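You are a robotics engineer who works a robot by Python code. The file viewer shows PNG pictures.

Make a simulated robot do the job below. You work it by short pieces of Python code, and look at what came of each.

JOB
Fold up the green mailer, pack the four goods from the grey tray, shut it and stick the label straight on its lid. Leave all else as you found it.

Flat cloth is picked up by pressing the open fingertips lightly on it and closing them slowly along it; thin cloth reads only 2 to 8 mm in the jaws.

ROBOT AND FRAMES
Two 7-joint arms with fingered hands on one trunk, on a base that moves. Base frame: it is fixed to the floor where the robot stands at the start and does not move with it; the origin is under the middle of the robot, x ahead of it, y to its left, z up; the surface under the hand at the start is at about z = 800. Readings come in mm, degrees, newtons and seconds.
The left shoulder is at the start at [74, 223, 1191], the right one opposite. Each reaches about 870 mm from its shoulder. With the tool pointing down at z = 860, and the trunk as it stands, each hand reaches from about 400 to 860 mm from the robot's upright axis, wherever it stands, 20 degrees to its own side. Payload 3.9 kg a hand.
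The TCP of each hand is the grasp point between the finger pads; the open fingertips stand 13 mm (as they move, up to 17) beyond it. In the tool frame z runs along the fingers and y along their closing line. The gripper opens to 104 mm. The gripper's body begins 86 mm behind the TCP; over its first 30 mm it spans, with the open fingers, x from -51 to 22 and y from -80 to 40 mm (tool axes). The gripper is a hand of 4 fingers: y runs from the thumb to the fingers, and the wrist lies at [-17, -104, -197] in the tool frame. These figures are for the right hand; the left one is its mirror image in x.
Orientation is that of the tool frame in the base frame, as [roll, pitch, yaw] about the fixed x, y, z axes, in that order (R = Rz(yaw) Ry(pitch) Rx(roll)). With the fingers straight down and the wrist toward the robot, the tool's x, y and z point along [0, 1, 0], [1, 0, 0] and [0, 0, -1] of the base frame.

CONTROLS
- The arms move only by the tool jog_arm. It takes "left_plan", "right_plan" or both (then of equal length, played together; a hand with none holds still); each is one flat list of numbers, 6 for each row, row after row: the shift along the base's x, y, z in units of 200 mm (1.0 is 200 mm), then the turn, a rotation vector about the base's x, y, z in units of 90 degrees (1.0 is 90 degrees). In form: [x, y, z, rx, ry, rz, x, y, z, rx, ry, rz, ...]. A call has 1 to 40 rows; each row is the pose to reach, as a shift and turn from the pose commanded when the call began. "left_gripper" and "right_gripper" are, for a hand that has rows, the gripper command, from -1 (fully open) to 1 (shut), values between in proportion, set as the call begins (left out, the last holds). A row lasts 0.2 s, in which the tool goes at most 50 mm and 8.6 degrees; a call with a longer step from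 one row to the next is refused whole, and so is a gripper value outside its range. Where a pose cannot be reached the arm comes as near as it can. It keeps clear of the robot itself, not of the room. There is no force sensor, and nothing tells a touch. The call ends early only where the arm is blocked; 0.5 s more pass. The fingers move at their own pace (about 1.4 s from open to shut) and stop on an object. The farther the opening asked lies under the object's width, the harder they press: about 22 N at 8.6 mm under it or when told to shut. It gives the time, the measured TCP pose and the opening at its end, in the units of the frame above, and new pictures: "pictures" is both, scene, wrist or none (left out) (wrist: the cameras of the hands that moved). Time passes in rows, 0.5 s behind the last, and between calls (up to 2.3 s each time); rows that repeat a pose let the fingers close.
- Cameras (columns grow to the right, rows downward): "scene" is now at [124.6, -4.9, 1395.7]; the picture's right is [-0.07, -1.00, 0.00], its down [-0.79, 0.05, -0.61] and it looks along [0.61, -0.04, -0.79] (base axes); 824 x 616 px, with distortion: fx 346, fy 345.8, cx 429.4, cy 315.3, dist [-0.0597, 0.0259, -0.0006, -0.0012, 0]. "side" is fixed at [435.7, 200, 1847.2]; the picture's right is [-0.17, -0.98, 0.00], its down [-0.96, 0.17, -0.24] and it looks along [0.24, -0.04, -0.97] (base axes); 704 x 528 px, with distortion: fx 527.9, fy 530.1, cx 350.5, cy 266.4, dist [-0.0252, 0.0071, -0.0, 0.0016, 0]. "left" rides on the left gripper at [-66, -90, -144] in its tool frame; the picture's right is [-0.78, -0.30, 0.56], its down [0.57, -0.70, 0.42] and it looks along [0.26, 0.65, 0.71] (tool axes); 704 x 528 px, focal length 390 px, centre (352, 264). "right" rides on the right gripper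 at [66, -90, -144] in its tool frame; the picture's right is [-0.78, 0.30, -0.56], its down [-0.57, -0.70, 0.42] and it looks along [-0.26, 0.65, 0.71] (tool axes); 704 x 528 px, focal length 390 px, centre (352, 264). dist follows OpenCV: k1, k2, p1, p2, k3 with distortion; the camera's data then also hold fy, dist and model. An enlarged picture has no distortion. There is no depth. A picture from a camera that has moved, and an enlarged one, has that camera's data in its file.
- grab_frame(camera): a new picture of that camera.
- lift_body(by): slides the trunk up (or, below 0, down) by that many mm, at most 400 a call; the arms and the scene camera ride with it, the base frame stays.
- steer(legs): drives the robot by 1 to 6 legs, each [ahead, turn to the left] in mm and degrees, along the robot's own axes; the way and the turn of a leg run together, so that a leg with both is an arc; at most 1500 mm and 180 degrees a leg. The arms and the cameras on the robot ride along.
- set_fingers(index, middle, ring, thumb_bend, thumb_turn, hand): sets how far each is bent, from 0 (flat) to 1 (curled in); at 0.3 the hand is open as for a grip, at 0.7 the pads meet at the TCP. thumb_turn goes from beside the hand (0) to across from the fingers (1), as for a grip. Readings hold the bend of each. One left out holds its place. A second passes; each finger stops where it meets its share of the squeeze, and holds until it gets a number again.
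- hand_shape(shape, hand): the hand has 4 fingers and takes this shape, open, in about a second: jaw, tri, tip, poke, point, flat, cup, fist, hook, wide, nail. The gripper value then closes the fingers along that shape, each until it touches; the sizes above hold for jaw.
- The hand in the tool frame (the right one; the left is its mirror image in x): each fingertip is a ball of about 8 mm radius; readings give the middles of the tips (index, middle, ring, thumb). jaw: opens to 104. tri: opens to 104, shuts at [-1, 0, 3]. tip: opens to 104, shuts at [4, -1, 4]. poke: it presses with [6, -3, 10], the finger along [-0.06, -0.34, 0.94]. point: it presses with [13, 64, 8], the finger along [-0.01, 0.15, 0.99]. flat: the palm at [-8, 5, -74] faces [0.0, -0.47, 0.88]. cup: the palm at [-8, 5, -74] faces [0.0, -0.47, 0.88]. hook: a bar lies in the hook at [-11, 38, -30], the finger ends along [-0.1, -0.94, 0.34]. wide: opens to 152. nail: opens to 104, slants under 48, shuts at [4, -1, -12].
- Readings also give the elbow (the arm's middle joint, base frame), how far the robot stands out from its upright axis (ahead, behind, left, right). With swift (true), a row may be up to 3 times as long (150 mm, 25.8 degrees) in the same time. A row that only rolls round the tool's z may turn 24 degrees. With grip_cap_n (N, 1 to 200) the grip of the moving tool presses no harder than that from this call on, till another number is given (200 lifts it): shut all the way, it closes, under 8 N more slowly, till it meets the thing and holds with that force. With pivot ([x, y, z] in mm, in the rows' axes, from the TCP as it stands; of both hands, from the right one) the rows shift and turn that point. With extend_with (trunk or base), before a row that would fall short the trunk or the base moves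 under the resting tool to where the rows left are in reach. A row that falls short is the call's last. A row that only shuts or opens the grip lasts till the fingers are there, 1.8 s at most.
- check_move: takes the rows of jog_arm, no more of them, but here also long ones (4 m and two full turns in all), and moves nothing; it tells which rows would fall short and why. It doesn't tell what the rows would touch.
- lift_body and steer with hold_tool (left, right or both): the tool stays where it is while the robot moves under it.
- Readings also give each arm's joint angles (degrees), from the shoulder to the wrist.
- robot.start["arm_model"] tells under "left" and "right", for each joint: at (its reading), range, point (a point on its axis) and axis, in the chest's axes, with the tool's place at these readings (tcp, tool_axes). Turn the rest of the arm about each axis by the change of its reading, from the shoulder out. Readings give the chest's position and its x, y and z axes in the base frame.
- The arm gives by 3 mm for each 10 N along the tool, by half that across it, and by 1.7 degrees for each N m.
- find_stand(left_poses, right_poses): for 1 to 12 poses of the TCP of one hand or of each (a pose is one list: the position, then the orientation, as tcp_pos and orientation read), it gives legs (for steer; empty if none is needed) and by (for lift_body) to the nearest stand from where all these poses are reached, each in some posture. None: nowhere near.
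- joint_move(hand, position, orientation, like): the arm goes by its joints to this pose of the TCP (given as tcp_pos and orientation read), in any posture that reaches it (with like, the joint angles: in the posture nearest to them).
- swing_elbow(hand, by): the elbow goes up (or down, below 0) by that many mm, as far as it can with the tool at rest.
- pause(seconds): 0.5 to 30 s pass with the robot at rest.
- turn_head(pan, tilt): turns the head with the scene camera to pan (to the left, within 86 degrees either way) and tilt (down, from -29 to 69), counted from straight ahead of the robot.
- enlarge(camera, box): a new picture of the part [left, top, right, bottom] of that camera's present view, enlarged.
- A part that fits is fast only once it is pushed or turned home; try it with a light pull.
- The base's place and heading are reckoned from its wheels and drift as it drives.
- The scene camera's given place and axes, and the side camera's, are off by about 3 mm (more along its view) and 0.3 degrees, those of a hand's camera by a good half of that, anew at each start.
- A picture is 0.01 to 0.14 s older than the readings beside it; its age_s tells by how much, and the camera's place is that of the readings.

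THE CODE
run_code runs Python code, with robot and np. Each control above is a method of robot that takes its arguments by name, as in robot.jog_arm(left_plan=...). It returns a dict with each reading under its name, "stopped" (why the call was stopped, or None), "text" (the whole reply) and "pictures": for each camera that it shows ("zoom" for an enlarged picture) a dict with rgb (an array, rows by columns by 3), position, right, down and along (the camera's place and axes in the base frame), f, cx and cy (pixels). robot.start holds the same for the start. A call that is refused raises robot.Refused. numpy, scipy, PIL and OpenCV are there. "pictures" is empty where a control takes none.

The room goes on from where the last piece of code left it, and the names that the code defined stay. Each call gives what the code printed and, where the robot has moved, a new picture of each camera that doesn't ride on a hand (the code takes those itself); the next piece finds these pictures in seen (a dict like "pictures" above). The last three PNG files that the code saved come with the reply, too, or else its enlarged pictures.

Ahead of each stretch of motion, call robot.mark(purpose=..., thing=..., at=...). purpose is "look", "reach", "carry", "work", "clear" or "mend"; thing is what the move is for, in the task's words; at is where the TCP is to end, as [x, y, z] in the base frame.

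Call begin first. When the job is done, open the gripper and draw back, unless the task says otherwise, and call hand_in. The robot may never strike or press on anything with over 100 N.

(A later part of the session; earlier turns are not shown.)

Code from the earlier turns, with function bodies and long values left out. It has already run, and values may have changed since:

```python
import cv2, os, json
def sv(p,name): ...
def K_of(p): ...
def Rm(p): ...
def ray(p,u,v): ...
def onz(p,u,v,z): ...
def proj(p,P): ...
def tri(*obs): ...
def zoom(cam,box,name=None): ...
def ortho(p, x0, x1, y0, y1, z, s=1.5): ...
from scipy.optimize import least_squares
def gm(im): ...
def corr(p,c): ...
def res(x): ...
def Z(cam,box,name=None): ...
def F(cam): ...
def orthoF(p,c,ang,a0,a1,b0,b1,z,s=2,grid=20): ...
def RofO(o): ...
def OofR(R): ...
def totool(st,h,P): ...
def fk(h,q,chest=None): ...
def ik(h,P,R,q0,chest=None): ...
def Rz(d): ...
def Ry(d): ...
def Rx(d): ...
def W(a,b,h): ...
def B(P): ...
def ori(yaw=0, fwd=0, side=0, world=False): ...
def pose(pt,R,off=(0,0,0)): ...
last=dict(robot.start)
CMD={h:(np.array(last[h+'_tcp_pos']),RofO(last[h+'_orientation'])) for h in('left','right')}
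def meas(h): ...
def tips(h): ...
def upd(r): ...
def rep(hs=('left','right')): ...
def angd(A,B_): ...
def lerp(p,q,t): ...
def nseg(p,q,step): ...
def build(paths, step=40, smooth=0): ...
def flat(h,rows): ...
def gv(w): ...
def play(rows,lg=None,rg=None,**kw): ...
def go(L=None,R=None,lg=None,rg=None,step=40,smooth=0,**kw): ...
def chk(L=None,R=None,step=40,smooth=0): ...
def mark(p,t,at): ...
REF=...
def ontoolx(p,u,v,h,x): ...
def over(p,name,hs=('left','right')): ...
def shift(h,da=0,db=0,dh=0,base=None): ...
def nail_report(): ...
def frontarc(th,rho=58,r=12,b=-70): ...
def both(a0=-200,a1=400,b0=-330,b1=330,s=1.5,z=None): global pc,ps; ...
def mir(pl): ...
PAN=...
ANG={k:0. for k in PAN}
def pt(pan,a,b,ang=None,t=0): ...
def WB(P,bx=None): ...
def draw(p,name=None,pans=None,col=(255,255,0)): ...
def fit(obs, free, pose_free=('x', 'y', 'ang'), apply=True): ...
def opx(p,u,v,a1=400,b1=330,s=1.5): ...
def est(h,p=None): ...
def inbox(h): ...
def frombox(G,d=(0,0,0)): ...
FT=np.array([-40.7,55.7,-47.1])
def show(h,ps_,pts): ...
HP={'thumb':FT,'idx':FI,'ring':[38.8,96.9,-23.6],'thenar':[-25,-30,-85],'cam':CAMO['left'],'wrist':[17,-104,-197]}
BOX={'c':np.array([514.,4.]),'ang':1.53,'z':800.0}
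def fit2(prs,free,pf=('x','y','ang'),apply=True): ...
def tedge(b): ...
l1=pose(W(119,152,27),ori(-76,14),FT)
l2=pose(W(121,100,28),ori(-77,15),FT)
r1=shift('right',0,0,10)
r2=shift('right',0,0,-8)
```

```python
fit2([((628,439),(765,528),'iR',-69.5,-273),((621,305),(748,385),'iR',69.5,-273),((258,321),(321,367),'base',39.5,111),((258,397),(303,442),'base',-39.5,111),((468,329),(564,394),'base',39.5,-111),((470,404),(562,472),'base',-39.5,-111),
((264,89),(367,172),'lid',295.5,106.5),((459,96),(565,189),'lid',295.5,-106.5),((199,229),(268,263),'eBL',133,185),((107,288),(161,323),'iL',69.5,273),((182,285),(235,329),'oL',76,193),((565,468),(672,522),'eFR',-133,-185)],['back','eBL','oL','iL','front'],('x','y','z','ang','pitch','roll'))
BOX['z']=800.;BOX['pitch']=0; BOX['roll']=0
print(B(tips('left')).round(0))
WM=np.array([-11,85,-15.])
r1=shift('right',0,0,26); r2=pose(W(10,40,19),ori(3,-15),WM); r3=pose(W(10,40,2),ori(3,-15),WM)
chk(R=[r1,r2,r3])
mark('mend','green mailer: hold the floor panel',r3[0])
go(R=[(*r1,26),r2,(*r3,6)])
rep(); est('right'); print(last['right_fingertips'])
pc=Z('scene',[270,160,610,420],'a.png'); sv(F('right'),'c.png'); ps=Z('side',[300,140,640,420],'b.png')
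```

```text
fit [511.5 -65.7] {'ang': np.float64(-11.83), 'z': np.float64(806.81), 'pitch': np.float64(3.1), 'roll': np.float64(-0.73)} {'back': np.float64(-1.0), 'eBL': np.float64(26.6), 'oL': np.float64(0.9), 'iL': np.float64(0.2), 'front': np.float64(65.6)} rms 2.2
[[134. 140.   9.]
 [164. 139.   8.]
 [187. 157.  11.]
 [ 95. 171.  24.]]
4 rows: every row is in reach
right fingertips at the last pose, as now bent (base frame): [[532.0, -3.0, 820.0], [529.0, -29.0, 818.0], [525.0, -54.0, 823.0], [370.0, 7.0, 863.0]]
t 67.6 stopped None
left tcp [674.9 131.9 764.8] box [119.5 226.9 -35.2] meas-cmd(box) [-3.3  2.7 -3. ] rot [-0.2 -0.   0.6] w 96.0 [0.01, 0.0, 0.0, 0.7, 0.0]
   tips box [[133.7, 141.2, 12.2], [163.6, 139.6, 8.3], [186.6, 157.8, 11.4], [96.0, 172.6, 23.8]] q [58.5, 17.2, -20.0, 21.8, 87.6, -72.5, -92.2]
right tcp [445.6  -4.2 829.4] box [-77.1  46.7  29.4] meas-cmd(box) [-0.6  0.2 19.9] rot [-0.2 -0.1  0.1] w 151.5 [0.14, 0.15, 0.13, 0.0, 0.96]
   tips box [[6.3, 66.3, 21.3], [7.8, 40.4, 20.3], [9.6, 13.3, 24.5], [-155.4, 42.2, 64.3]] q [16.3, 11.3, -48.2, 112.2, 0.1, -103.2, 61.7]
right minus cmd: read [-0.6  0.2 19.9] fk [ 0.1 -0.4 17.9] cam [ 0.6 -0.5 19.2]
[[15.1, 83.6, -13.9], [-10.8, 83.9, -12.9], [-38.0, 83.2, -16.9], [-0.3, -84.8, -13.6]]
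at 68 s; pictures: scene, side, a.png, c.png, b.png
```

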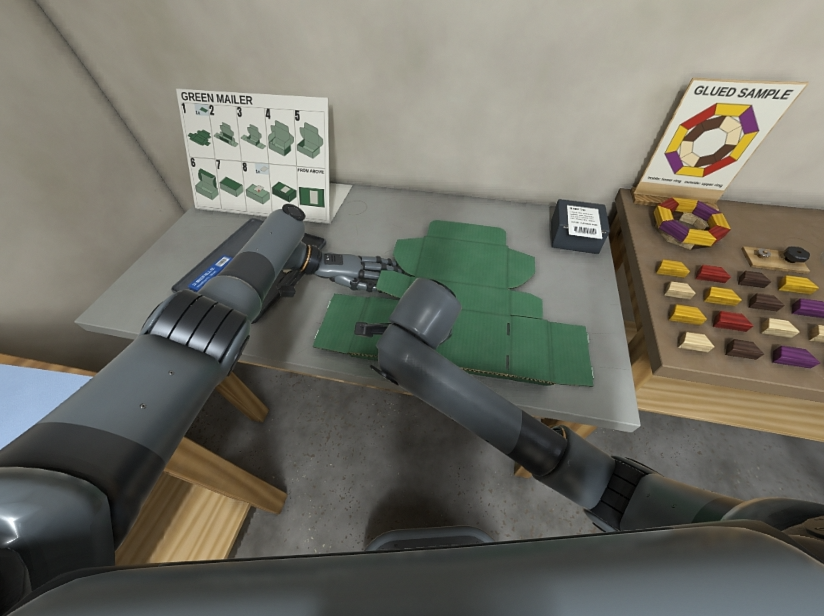

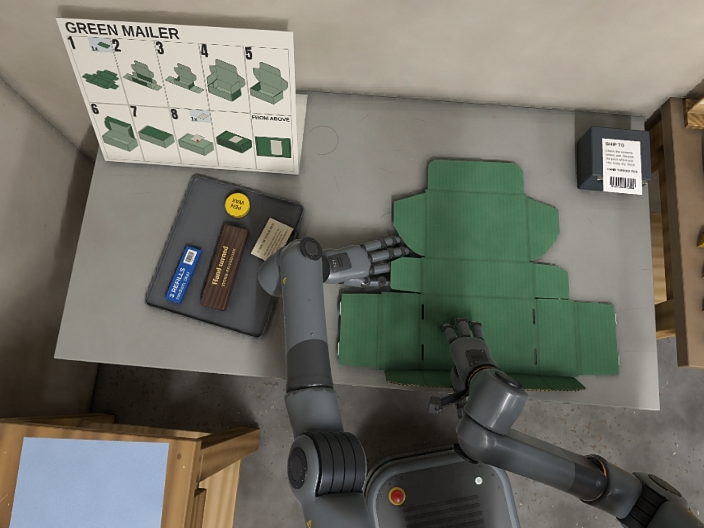

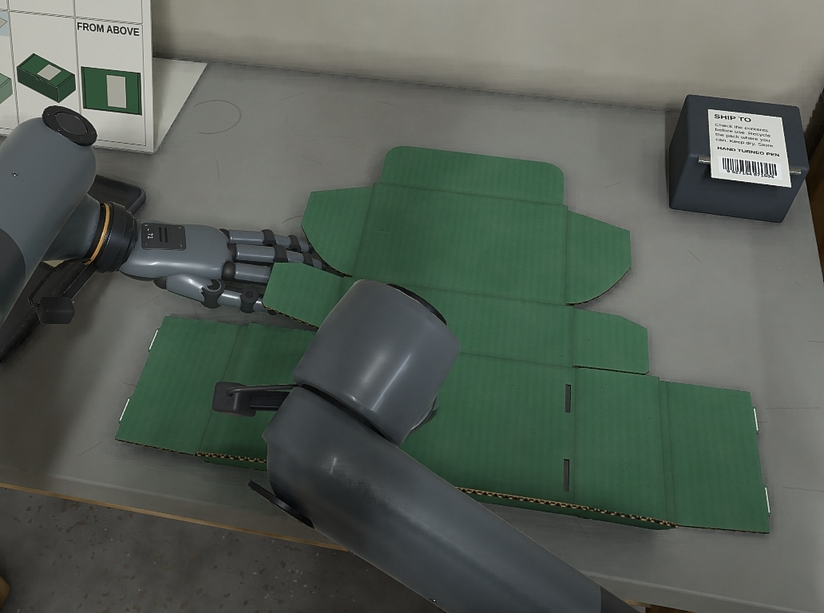

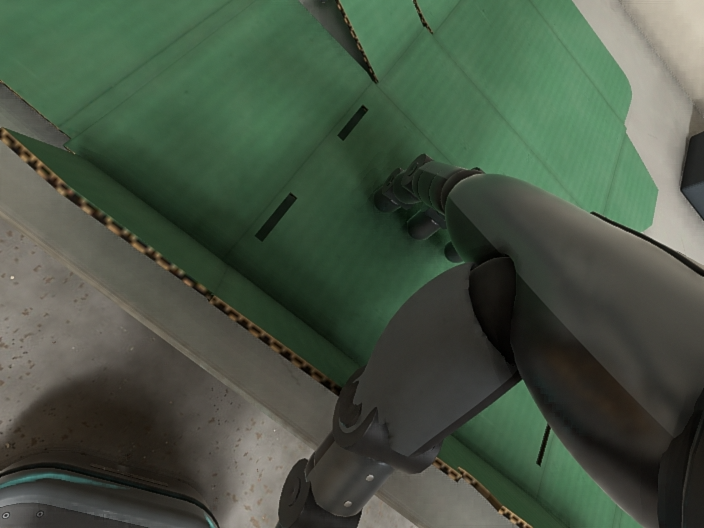

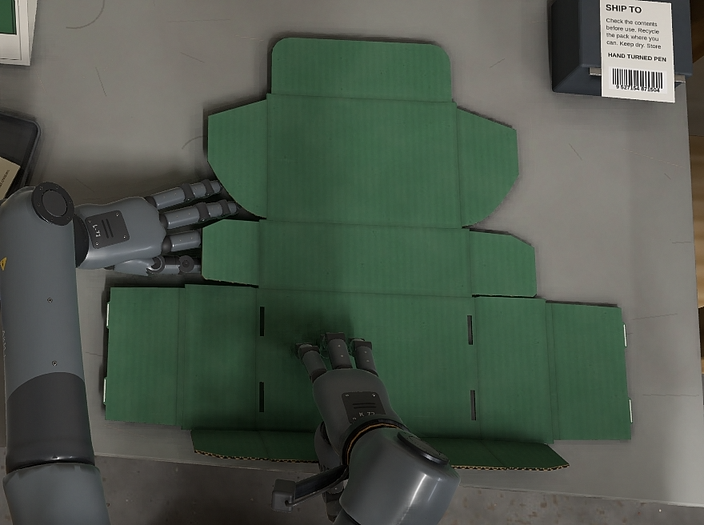

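```python
CMD['right']=(CMD['right'][0]+np.array([0,0,19.]),CMD['right'][1])
pr=F('right'); pl=F('left')
ob=[(pr,353,123,'base',39.5,111),(pr,276,217,'base',-39.5,111),(pr,545,443,'base',-39.5,-111),(pr,66,146,'oL',-76,193),(pr,2,130,'eFL',-133,185),
(ps,631,439,'iR',-69.5,-273),(pc,768,532,'iR',-69.5,-273),(ps,623,307,'iR',69.5,-273),(pc,750,392,'iR',69.5,-273),(ps,267,94,'lid',295.5,106.5),(pc,374,183,'lid',295.5,106.5),(ps,457,101,'lid',295.5,-106.5),(pc,568,206,'lid',295.5,-106.5),
(ps,202,229,'eBL',133,185),(pc,274,264,'eBL',133,185),(ps,110,287,'iL',69.5,273),(pc,164,316,'iL',69.5,273),(pc,115,439,'iL',-69.5,273),(ps,208,115,'wL',266,172),(pc,311,192,'wL',266,172),(ps,210,168,'wL',212,172),(pc,302,227,'wL',212,172),(ps,569,466,'eFR',-133,-185)]
fit(ob,['back','lid','eBL','wL','front'],('x','y','z','ang','pitch','roll'))
for k in [('wL',212,172),('wL',180,152),('wL',156,128),('back',140,114),('eBL',133,185),('iL',69.5,273),('base',8,50)]: print(k,(WB(pt(*k))-[0,0,800]).round(1))
draw(pl,'a.png'); BT=dict(BOX); BOX['z']=800.;BOX['pitch']=0; BOX['roll']=0; rep()
```

```text
fit [510.2 -70.8] {'ang': np.float64(-12.0), 'z': np.float64(809.49), 'pitch': np.float64(1.87), 'roll': np.float64(1.35)} {'back': np.float64(-5.5), 'lid': np.float64(5.8), 'eBL': np.float64(21.2), 'wL': np.float64(3.0), 'front': np.float64(66.9)} rms 1.8
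('wL', 212, 172) [752.8  53.4  17. ]
('wL', 180, 152) [717.5  40.6  14.3]
('wL', 156, 128) [689.1  22.1  11.6]
('back', 140, 114) [670.6  11.8  10.5]
('eBL', 133, 185) [678.9  77.   38.2]
('iL', 69.5, 273) [634.6 181.7  20.7]
('base', 8, 50) [528.4 -23.6  10.9]
t 67.6 stopped None
left tcp [674.9 131.9 764.8] box [119.  232.5 -35.2] meas-cmd(box) [-3.3  2.7 -3. ] rot [-0.2 -0.   0.6] w 96.0 [0.01, 0.0, 0.0, 0.7, 0.0]
   tips box [[133.4, 146.8, 12.2], [163.4, 145.4, 8.3], [186.3, 163.6, 11.4], [95.7, 178.2, 23.8]] q [58.5, 17.2, -20.0, 21.8, 87.6, -72.5, -92.2]
right tcp [445.6  -4.2 829.4] box [-77.   51.7  29.4] meas-cmd(box) [-0.6  0.2  0.9] rot [-0.2 -0.1  0.1] w 151.5 [0.14, 0.15, 0.13, 0.0, 0.96]
   tips box [[6.3, 71.6, 21.3], [7.8, 45.8, 20.3], [9.8, 18.6, 24.5], [-155.4, 47.0, 64.3]] q [16.3, 11.3, -48.2, 112.2, 0.1, -103.2, 61.7]
at 68 s; pictures: a.png
```

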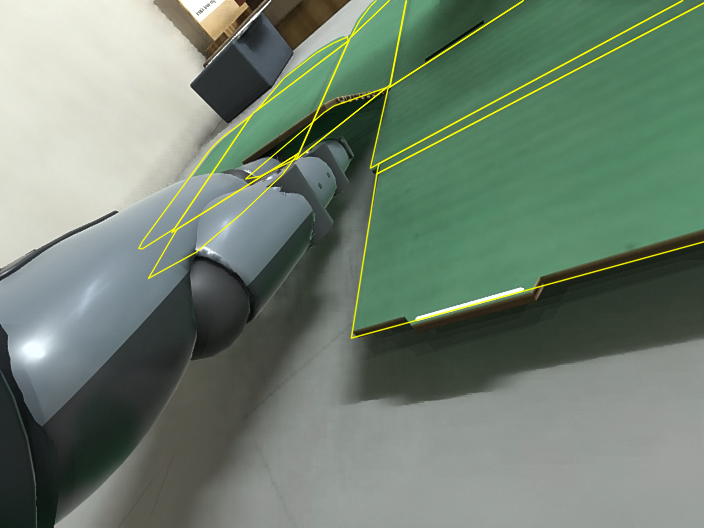

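```python
FM=np.array([10.9,104.9,-18.3])
l1=pose(W(164,143,8),ori(-69,3),FM); l2=pose(W(163,84,8),ori(-69,5),FM)
show('left',[l1,l2],HP); chk(L=[l1,l2])
r1=shift('right',0,-28,28)
mark('reach','green mailer: back wall',l2[0])
go(L=[(*l1,12),(*l2,15)],R=[r1,r1])
rep(); pc=Z('scene',[270,160,610,420],'a.png'); sv(F('left'),'c.png'); ps=Z('side',[300,140,640,420],'b.png')
```

```text
{'thumb': [98.0, 172.0, 34.0], 'idx': [134.0, 145.0, 10.0], 'ring': [187.0, 161.0, 13.0], 'thenar': [81.0, 259.0, 68.0], 'cam': [20.0, 303.0, 123.0], 'wrist': [92.0, 349.0, 176.0]}
{'thumb': [96.0, 114.0, 32.0], 'idx': [133.0, 86.0, 9.0], 'ring': [186.0, 102.0, 13.0], 'thenar': [79.0, 202.0, 63.0], 'cam': [18.0, 248.0, 116.0], 'wrist': [89.0, 295.0, 168.0]}
4 rows: every row is in reach
left fingertips at the last pose, as now bent (base frame): [[655.0, -14.0, 812.0], [684.0, -20.0, 808.0], [710.0, -7.0, 812.0], [624.0, 22.0, 831.0]]
t 69.4 stopped None
left tcp [657.2  77.2 778.6] box [113.  175.3 -21.4] meas-cmd(box) [-2.9 -0.8 -2. ] rot [ 0.  -0.2  0.4] w 96.0 [0.02, 0.0, 0.0, 0.7, 0.0]
   tips box [[131.7, 84.2, 11.4], [161.4, 83.3, 8.1], [183.5, 101.5, 10.7], [93.6, 112.4, 29.8]] q [45.1, 16.0, -22.2, 55.2, 68.5, -72.1, -65.5]
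right tcp [438.8 -34.1 856.4] box [-77.5  21.1  56.4] meas-cmd(box) [-1.1 -2.5 -0.1] rot [-0.2  0.   0.2] w 151.4 [0.14, 0.16, 0.13, 0.0, 0.96]
   tips box [[5.8, 41.1, 48.1], [7.4, 15.2, 47.2], [9.4, -11.9, 51.3], [-155.7, 16.2, 91.5]] q [15.5, 14.2, -45.3, 119.3, 2.2, -107.6, 59.7]
at 69 s; pictures: scene, side, a.png, c.png, b.png
```

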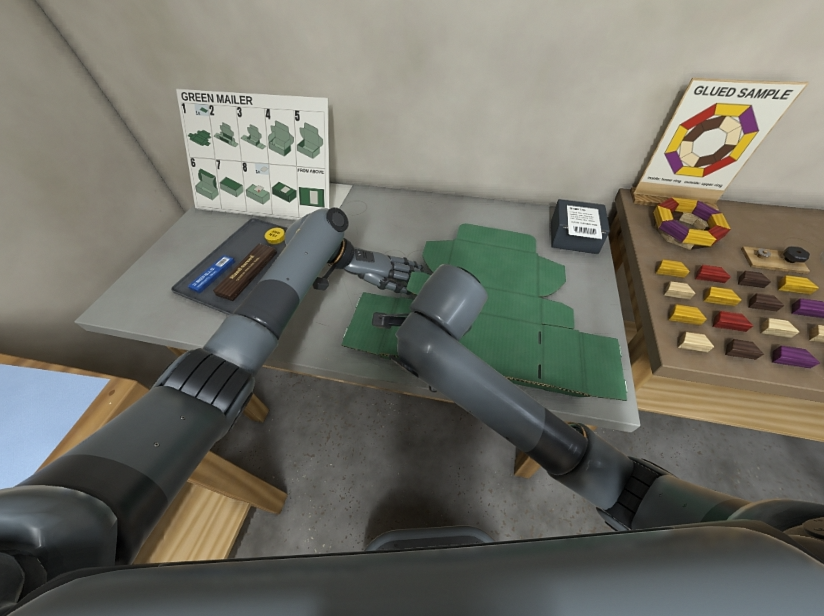

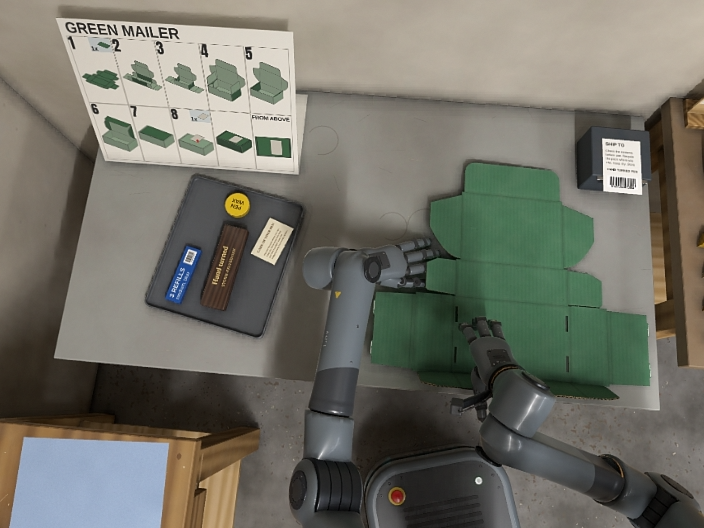

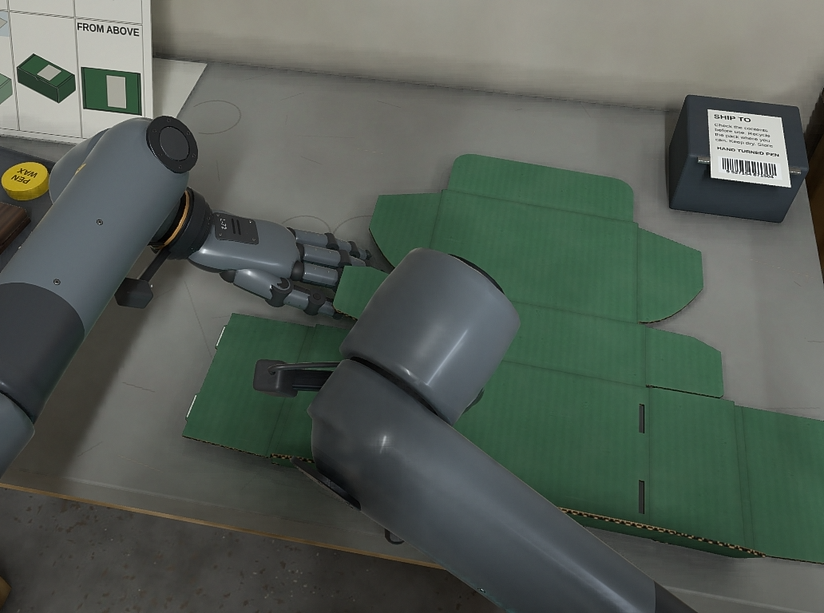

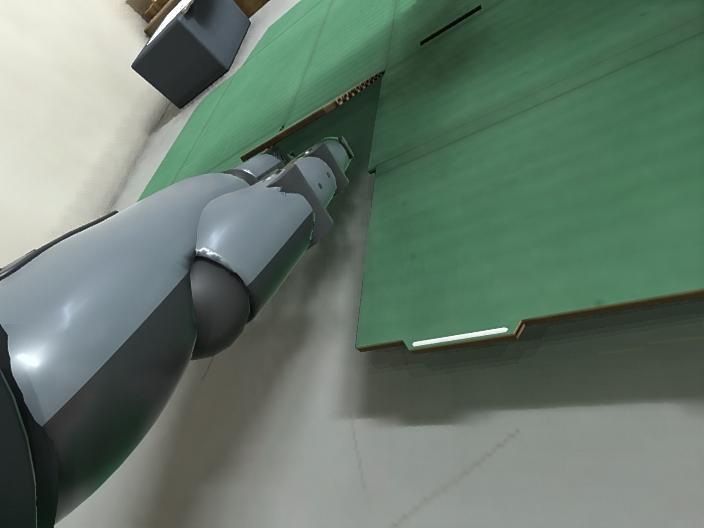

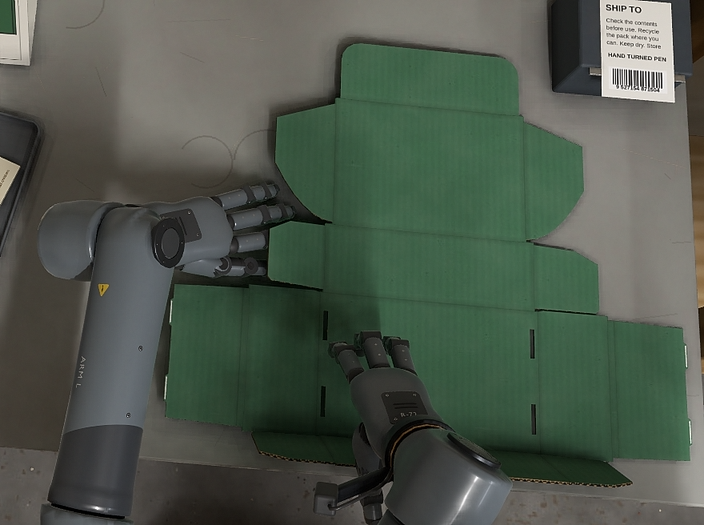

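```python
pl=F('left')
ob=[(pl,451,25,'base',39.5,111),(pl,359,349,'iL',69.5,273),(ps,689,459,'iR',-69.5,-273),(ps,682,327,'iR',69.5,-273),(ps,335,98,'lid',295.5,106.5),(pc,441,189,'lid',295.5,106.5),(ps,523,116,'lid',295.5,-106.5),(pc,638,223,'lid',295.5,-106.5),
(ps,268,227,'eBL',133,185),(pc,344,266,'eBL',133,185),(ps,174,284,'iL',69.5,273),(pc,232,314,'iL',69.5,273),(pc,182,435,'iL',-69.5,273),(ps,165,417,'iL',-69.5,273),(ps,277,116,'wL',266,172),(pc,378,195,'wL',266,172),(ps,275,166,'wL',212,172),(pc,369,228,'wL',212,172),(ps,632,484,'eFR',-133,-185),(pc,766,555,'eFR',-133,-185),
(ps,325,325,'base',39.5,111),(ps,323,401,'base',-39.5,111),(ps,532,344,'base',39.5,-111),(ps,533,419,'base',-39.5,-111),(pc,642,418,'base',39.5,-111),(pc,641,496,'base',-39.5,-111)]
fit(ob,['back','lid','eBL','wL','front'],('x','y','z','ang','pitch','roll'))
for k in [('wL',212,172),('wL',180,152),('wL',156,128),('back',140,114),('eBL',133,185),('iL',69.5,273),('base',8,50),('iR',0,-235),('base',-75,0)]: print(k,(WB(pt(*k))-[0,0,800]).round(1))
BT=dict(BOX); BOX['z']=800.;BOX['pitch']=0; BOX['roll']=0; rep(); print([round(tedge(b)) for b in(-273,0,117,200,255,273)])
```

```text
fit [ 490.3 -130.8] {'ang': np.float64(-14.41), 'z': np.float64(811.94), 'pitch': np.float64(0.33), 'roll': np.float64(3.14)} {'back': np.float64(-3.1), 'lid': np.float64(3.7), 'eBL': np.float64(21.7), 'wL': np.float64(4.2), 'front': np.float64(64.6)} rms 1.3
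('wL', 212, 172) [738.1 -17.4  23.9]
('wL', 180, 152) [702.2 -28.7  20.9]
('wL', 156, 128) [673.  -45.7  17.4]
('back', 140, 114) [654.1 -55.2  15.5]
('eBL', 133, 185) [664.6   8.6  45.6]
('iL', 69.5, 273) [625.3 115.8  29.9]
('base', 8, 50) [510.4 -84.4  14.7]
('iR', 0, -235) [ 431.9 -358.1   -0.9]
('base', -75, 0) [ 417.6 -112.1   11.5]
t 69.4 stopped None
left tcp [657.2  77.2 778.6] box [109.9 243.  -21.4] meas-cmd(box) [-2.9 -1.  -2. ] rot [ 0.  -0.2  0.4] w 96.0 [0.02, 0.0, 0.0, 0.7, 0.0]
   tips box [[132.5, 152.7, 11.4], [162.1, 153.1, 8.1], [183.4, 172.2, 10.7], [93.1, 179.3, 29.8]] q [45.1, 16.0, -22.2, 55.2, 68.5, -72.1, -65.5]
right tcp [438.8 -34.1 856.4] box [-73.9  80.8  56.4] meas-cmd(box) [-1.  -2.5 -0.1] rot [-0.2  0.   0.2] w 151.4 [0.14, 0.16, 0.13, 0.0, 0.96]
   tips box [[8.5, 104.4, 48.1], [11.1, 78.6, 47.2], [14.2, 51.6, 51.3], [-151.9, 72.7, 91.5]] q [15.5, 14.2, -45.3, 119.3, 2.2, -107.6, 59.7]
[-114, -113, -112, -111, -111, -111]
at 69 s; pictures: none, as the robot has not moved
```

```python
WM=np.array([-11,84.5,-14.])
r1=pose(W(10,-150,45),ori(3,-15),WM); r2=pose(W(10,-236,22),ori(3,-15),WM); r3=pose(W(10,-238,2),ori(3,-15),WM)
l1=pose(W(168,118,8.5),ori(-67,5),FM); l2=pose(W(121,99,29),ori(-67,9),FT)
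show('left',[l1,l2],HP); chk(L=[l1,l2]); chk(R=[r1,r2,r3])
mark('mend','green mailer: hold the right wing',r3[0])
go(R=[(*r1,48),(*r2,40),(*r3,7)])
rep(['right'])
```

```text
{'thumb': [100.0, 145.0, 33.0], 'idx': [138.0, 119.0, 10.0], 'ring': [190.0, 137.0, 13.0], 'thenar': [80.0, 233.0, 63.0], 'cam': [17.0, 277.0, 117.0], 'wrist': [86.0, 326.0, 168.0]}
{'thumb': [121.0, 99.0, 29.0], 'idx': [159.0, 71.0, 9.0], 'ring': [212.0, 89.0, 12.0], 'thenar': [100.0, 189.0, 53.0], 'cam': [36.0, 236.0, 102.0], 'wrist': [103.0, 288.0, 152.0]}
3 rows: every row is in reach
left fingertips at the last pose, as now bent (base frame): [[659.0, -100.0, 811.0], [688.0, -108.0, 809.0], [714.0, -95.0, 812.0], [628.0, -64.0, 828.0]]
10 rows: every row is in reach
right fingertips at the last pose, as now bent (base frame): [[445.0, -338.0, 801.0], [441.0, -364.0, 800.0], [436.0, -390.0, 804.0], [284.0, -321.0, 844.0]]
t 72.1 stopped None
right tcp [ 359.8 -334.6  815.4] box [ -75.6 -229.9   15.4] meas-cmd(box) [0.1 1.6 5.1] rot [-0.9 -2.1  0.2] w 151.6 [0.14, 0.16, 0.13, 0.0, 0.96]
   tips box [[8.0, -210.1, 10.3], [8.8, -235.3, 10.9], [11.2, -263.1, 13.8], [-155.2, -234.4, 47.5]] q [-27.5, 35.8, -3.1, 137.0, 19.6, -80.9, 31.2]
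at 72 s; pictures: scene, side
```

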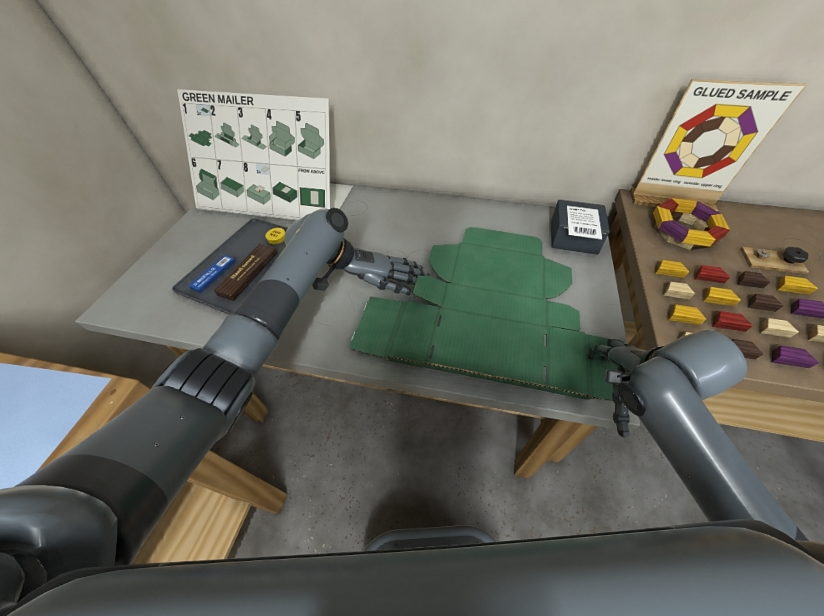

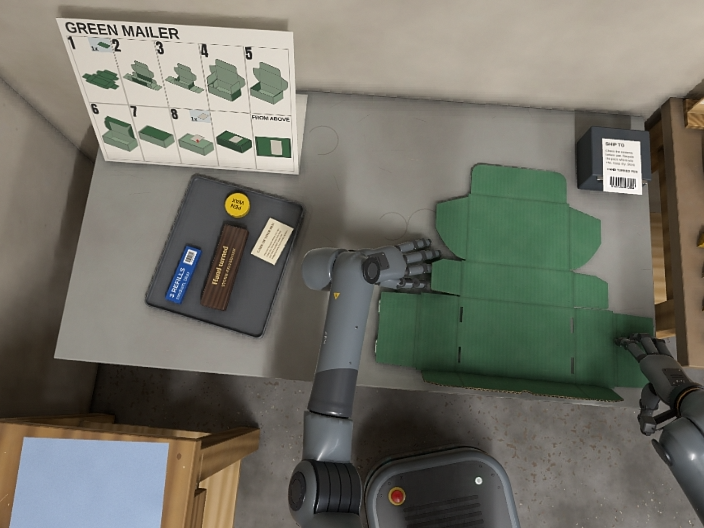

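```python
from scipy import ndimage as ndi
def gmask(im):
    f=cv2.GaussianBlur(im,(0,0),0.7).astype(np.float32); return (f[...,1]-f[...,0])/(f.sum(2)/3+8)>0.2
def sdf(im):
    m=gmask(im); return np.where(m,-(ndi.distance_transform_edt(m)-.5),ndi.distance_transform_edt(~m)-.5)
def edgepts(pans,n=12):
    out=[]
    for k in pans:
        pl_=PAN[k][2]
        for i in range(len(pl_)):
            p,q=np.array(pl_[i],float),np.array(pl_[(i+1)%len(pl_)],float)
            hinge=False
            for k2 in PAN:
                if PAN[k2][1] and (k2==k or PAN[k2][0]==k):
                    ax,c,_=PAN[k2][1]; j=0 if ax=='a' else 1
                    if abs(p[j]-c)<.1 and abs(q[j]-c)<.1: hinge=True
            if hinge: continue
            m=max(1,int(np.linalg.norm(q-p)/n))
            out+=[(k,*(p+(q-p)*(t+.5)/m)) for t in range(m)]
    return out
def pts_many(E,an,bx,t=-1.0):
    T={}
    for k in set(e[0] for e in E):
        o=WB(pt(k,0,0,an,t),bx); T[k]=(o,WB(pt(k,1,0,an,t),bx)-o,WB(pt(k,0,1,an,t),bx)-o)
    return np.array([T[k][0]+a*T[k][1]+b*T[k][2] for k,a,b in E])
def afit(pics,free,pf=('x','y','ang'),pans=None,scales=(12,5,2)):
    E=edgepts(pans or [k for k in PAN if k!='base']); D=[sdf(p['rgb']) for p in pics]
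    def unpack(x):
        bx=dict(BOX); bx['c']=BOX['c'].copy(); an=dict(ANG)
        for k,v in zip(pf,x):
            if k=='x': bx['c'][0]+=v
            elif k=='y': bx['c'][1]+=v
            else: bx[k]=bx.get(k,0)+v
        for k,v in zip(free,x[len(pf):]): an[k]=ANG[k]+v
        return bx,an
    def res(x):
        bx,an=unpack(x); P=pts_many(E,an,bx); r=[]
        for p,d in zip(pics,D):
            uv=proj(p,P); dep=(P-p['position'])@p['along']
            ok=(uv[:,0]>1)&(uv[:,1]>1)&(uv[:,0]<d.shape[1]-2)&(uv[:,1]<d.shape[0]-2)&(dep>20)
            v=ndi.map_coordinates(d,[uv[:,1],uv[:,0]],order=1,mode='nearest')*np.abs(dep)/p['f']
            r.append(np.where(ok,v,0))
        return np.r_[np.concatenate(r),x*0.05]
    x=np.zeros(len(pf)+len(free))
    for s in scales:
        x=least_squares(res,x,loss='arctan',f_scale=s,diff_step=None,jac=lambda x:np.stack([(res(x+e*.15)-res(x-e*.15))/.3 for e in np.eye(len(x))],1),max_nfev=25).x
    bx,an=unpack(x); r=res(x); BOX.update(bx); ANG.update(an)
    print('afit',bx['c'].round(1),{k:round(float(bx[k]),1) for k in bx if k!='c'},{k:round(float(an[k]),1) for k in free},'inliers',(np.abs(r)<1.5).mean().round(2))
def views(m=40,h=None):
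    global ps,pc
    P=np.array([WB(pt(k,a,b)) for k in PAN for a,b in PAN[k][2]]); out=[]
    for cam,(w,hh) in (('side',(704,528)),('scene',(824,616))):
        uv=proj(REF[cam] if cam=='side' else F('scene'),P); lo=np.clip(uv.min(0)-m/2,0,[w,hh]); hi=np.clip(uv.max(0)+m/2,0,[w,hh])
        out.append(Z(cam,[*lo,*hi]))
    ps,pc=out; return out
def flatbox():
    global BT; BT=dict(BOX); BOX['z']=800.;BOX['pitch']=0; BOX['roll']=0
BOX.update(BT); views(); afit([ps,pc,F('left')],['back','lid','eBL','wL','front','oR','iR'],('x','y','z','ang','pitch','roll'))
for k in [('wL',212,172),('wL',180,152),('wL',156,128),('back',140,114),('eBL',133,185),('iL',69.5,273)]: print(k,(WB(pt(*k))-[0,0,800]).round(1))
draw(pc,'a.png'); draw(ps,'b.png'); flatbox(); print(B(tips('left')).round(0))
```

```text
afit [ 488.4 -140.4] {'ang': -15.6, 'z': 804.2, 'pitch': 1.3, 'roll': 1.2} {'back': -0.9, 'lid': -0.7, 'eBL': 24.1, 'wL': 1.9, 'front': 70.6, 'oR': 13.1, 'iR': -50.6} inliers 0.81
('wL', 212, 172) [738.7 -31.6  11.8]
('wL', 180, 152) [702.5 -42.3  10.9]
('wL', 156, 128) [672.9 -59.    9.7]
('back', 140, 114) [653.8 -68.1   8.7]
('eBL', 133, 185) [664.   -4.4  39. ]
('iL', 69.5, 273) [628.4 103.9  14. ]
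[[126. 165.  10.]
 [157. 167.   7.]
 [178. 187.  10.]
 [ 87. 192.  29.]]
at 72 s; pictures: a.png, b.png
```

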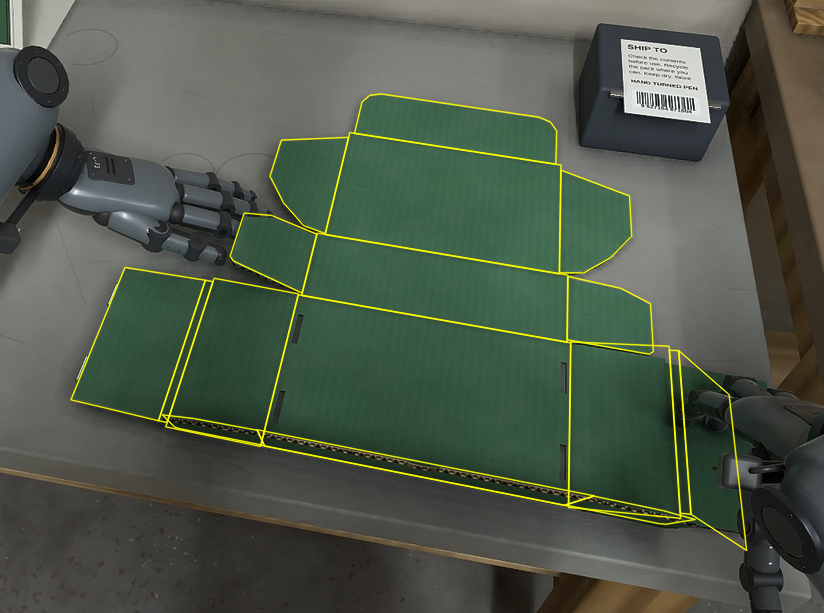

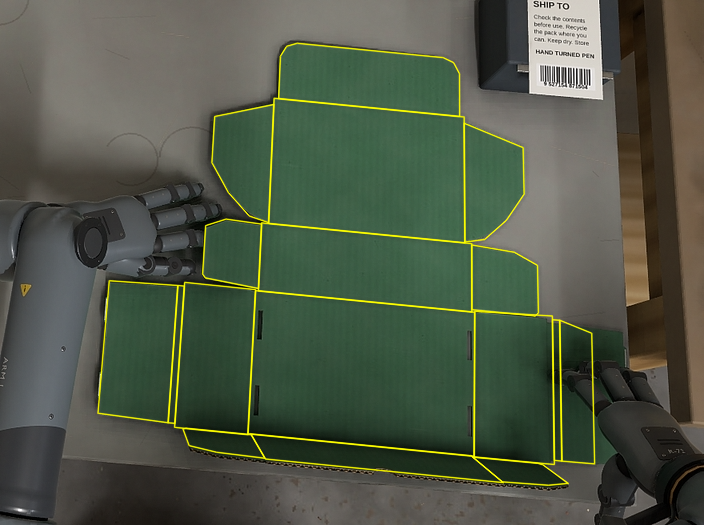

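```python
ANG['oR']=0;ANG['iR']=0
l1=pose(W(162,120,8),ori(-66,5),FM); l2=pose(W(120,99,29),ori(-66,9),FT)
show('left',[l1,l2],HP); chk(L=[l1,l2])
mark('reach','green mailer: back wall',l2[0])
go(L=[(*l1,14),(*l2,14)])
rep(); BOX.update(BT); views(); afit([ps,pc,F('left')],['back','lid','eBL','wL'],('x','y','z','ang','pitch','roll'),[k for k in PAN if k not in('base','iR','sR')])
draw(pc,'a.png'); draw(ps,'b.png'); sv(F('left'),'c.png'); flatbox(); print(B(tips('left')).round(0))
```

```text
{'thumb': [94.0, 146.0, 32.0], 'idx': [132.0, 120.0, 9.0], 'ring': [184.0, 139.0, 13.0], 'thenar': [72.0, 233.0, 63.0], 'cam': [8.0, 276.0, 116.0], 'wrist': [77.0, 327.0, 168.0]}
{'thumb': [120.0, 99.0, 29.0], 'idx': [159.0, 72.0, 9.0], 'ring': [211.0, 91.0, 12.0], 'thenar': [98.0, 188.0, 53.0], 'cam': [32.0, 234.0, 102.0], 'wrist': [99.0, 288.0, 152.0]}
4 rows: every row is in reach
left fingertips at the last pose, as now bent (base frame): [[657.0, -114.0, 812.0], [686.0, -121.0, 809.0], [712.0, -107.0, 812.0], [626.0, -76.0, 828.0]]
t 74.5 stopped None
left tcp [657.5 -22.1 773. ] box [131.2 159.4 -27. ] meas-cmd(box) [-6.6  0.3 -0.8] rot [-0.  -0.   0.7] w 96.0 [0.01, 0.0, 0.0, 0.7, 0.0]
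   tips box [[153.6, 70.5, 12.0], [183.9, 72.4, 9.6], [204.8, 91.9, 11.5], [114.0, 98.8, 27.9]] q [51.5, 5.9, -23.9, 43.4, 69.0, -64.5, -66.6]
right tcp [ 359.3 -334.5  815.3] box [ -72.2 -221.6   15.3] meas-cmd(box) [-0.5  1.6  5. ] rot [-1.  -2.5  0.2] w 151.6 [0.14, 0.16, 0.13, 0.0, 0.96]
   tips box [[11.0, -200.2, 10.8], [13.8, -226.5, 10.9], [15.3, -253.1, 14.3], [-151.9, -227.7, 46.8]] q [-27.9, 35.7, -3.1, 137.1, 19.2, -80.4, 31.2]
afit [ 488.1 -143.5] {'ang': -15.9, 'z': 833.1, 'pitch': 1.3, 'roll': 9.8} {'back': -0.7, 'lid': -1.8, 'eBL': 15.5, 'wL': -36.5} inliers 0.71
[[153.  74.  12.]
 [183.  76.  10.]
 [204.  96.  11.]
 [113. 102.  28.]]
at 75 s; pictures: scene, side, a.png, b.png, c.png
```

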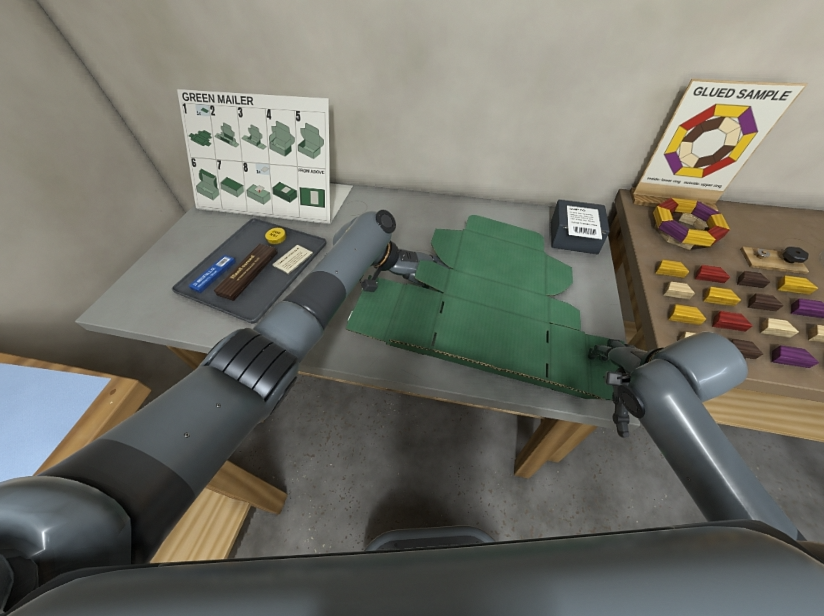

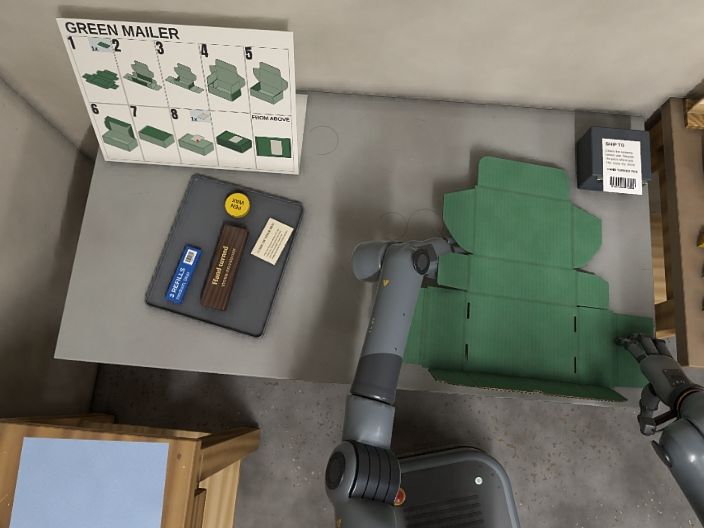

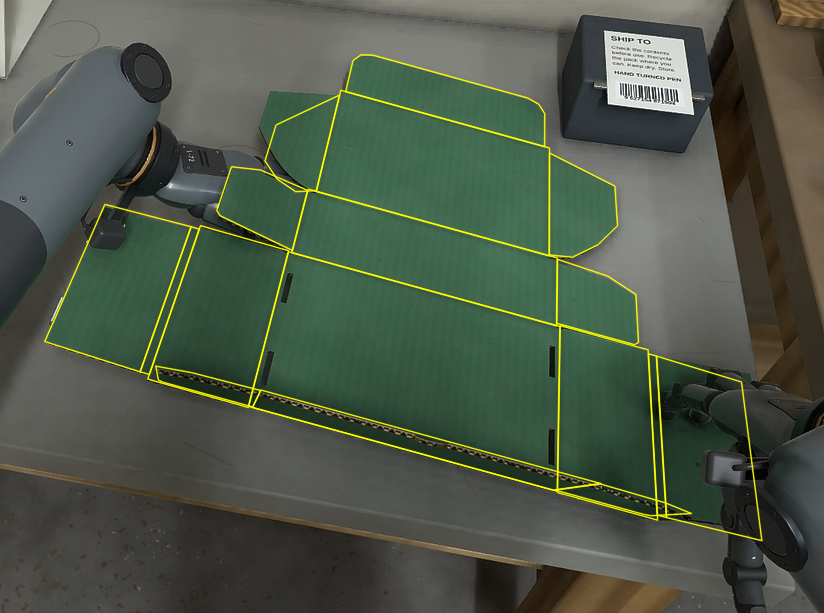

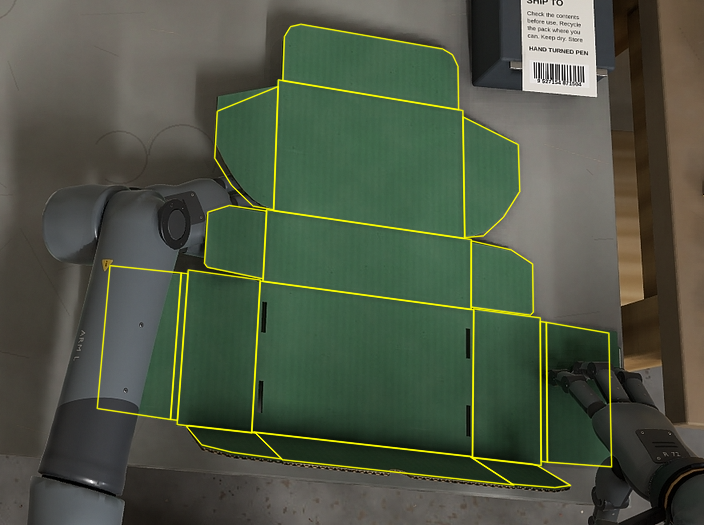

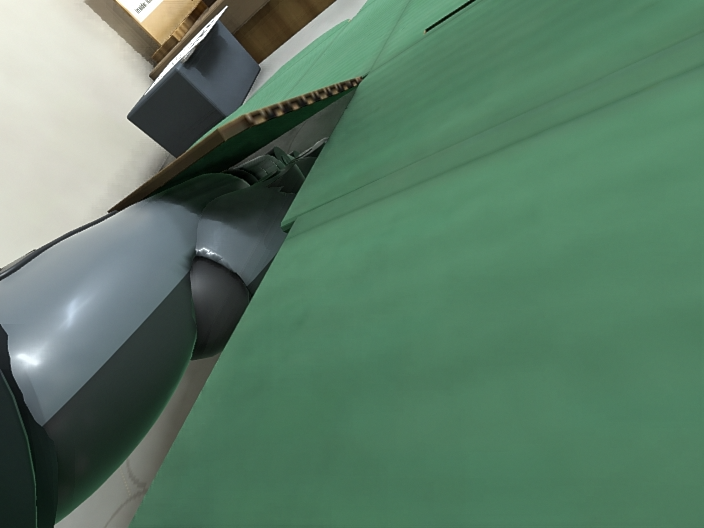

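```python
ANG['wL']=5
l1=pose(W(122,97,29),ori(-72,8),FT); show('left',[l1],HP); chk(L=[l1])
r1=pose(W(8,-225,40),ori(3,-14),WM); r2=pose(W(2,-20,72),ori(3,-6),WM); r3=pose(W(0,18,55),ori(3,-5),WM); r4=pose(W(0,18,-2),ori(3,-5),WM)
chk(R=[r1,r2,r3,r4])
```

```text
{'thumb': [122.0, 97.0, 29.0], 'idx': [158.0, 66.0, 8.0], 'ring': [211.0, 80.0, 11.0], 'thenar': [109.0, 188.0, 55.0], 'cam': [49.0, 239.0, 105.0], 'wrist': [122.0, 285.0, 155.0]}
1 rows: left hand would fall short: row 1 (row 1: the arm is stretched; short by 3.0 mm and 2.0 degrees; the last pose is in reach with the trunk moved by -50.0 mm; with extend_with the robot looks for a place from which the rows are in reach)
left fingertips at the last pose, as now bent (base frame): [[655.0, -123.0, 811.0], [682.0, -133.0, 808.0], [710.0, -123.0, 812.0], [628.0, -82.0, 828.0]]
11 rows: every row is in reach
right fingertips at the last pose, as now bent (base frame): [[498.0, -101.0, 797.0], [493.0, -126.0, 797.0], [487.0, -152.0, 800.0], [333.0, -78.0, 811.0]]
at 75 s; pictures: scene, side
```

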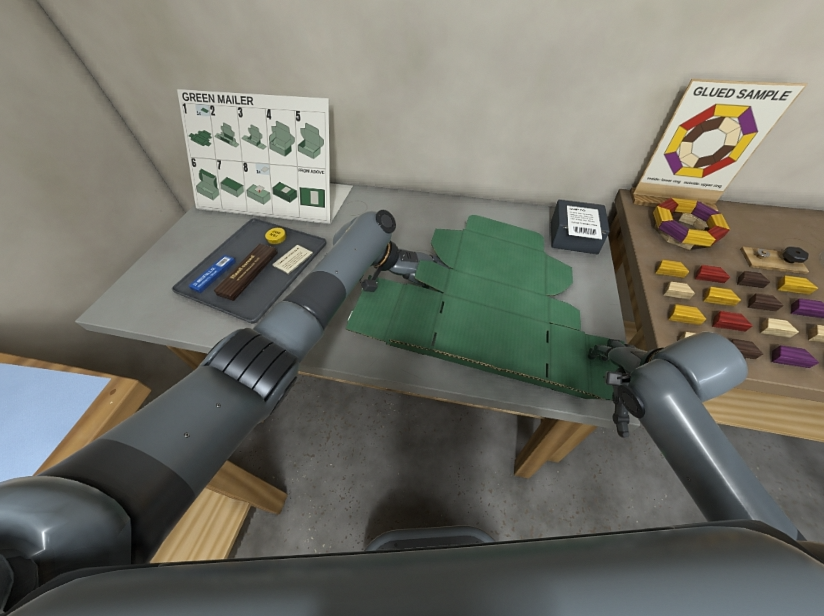

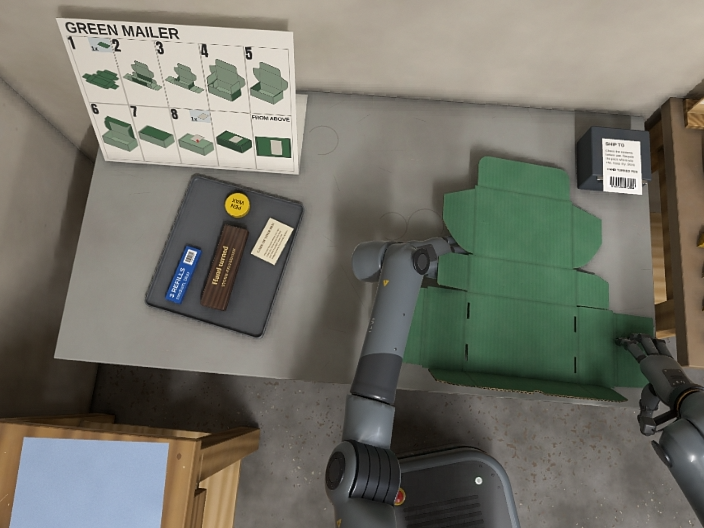

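```python
l1=pose(W(120,97,29),ori(-70,8),FT)
r4=pose(W(0,18,20),ori(3,-5),WM)
mark('work','green mailer: hold the floor panel',r4[0])
go(L=[l1])
go(R=[(*r1,40),(*r2,48),(*r3,30),(*r4,10)])
rep(); views(); sv(pc,'a.png'); sv(ps,'b.png'); sv(F('left'),'c.png')
```

```text
t 78.3 stopped None
left tcp [662.  -29.1 771.8] box [135.9 157.6 -28.2] meas-cmd(box) [-5.7  1.  -2.8] rot [-0.3 -0.2  0.7] w 0.0 [0.0, 0.0, 0.0, 0.7, 0.0]
   tips box [[152.2, 66.9, 9.6], [181.6, 66.1, 5.5], [205.4, 85.0, 8.3], [114.6, 97.7, 25.9]] q [60.6, 2.7, -23.6, 27.6, 73.7, -64.9, -76.4]
right tcp [413.9 -97.4 814.7] box [-84.   24.   14.7] meas-cmd(box) [ 1.9 -0.5  1.3] rot [-0.7 -1.8 -0.1] w 151.6 [0.13, 0.14, 0.13, 0.0, 0.96]
   tips box [[-0.6, 43.4, 24.0], [1.8, 16.9, 25.2], [1.8, -9.7, 27.3], [-167.8, 19.6, 32.9]] q [-1.9, 23.9, -47.5, 126.3, -15.9, -91.9, 62.1]
at 79 s; pictures: scene, side, a.png, b.png, c.png
```

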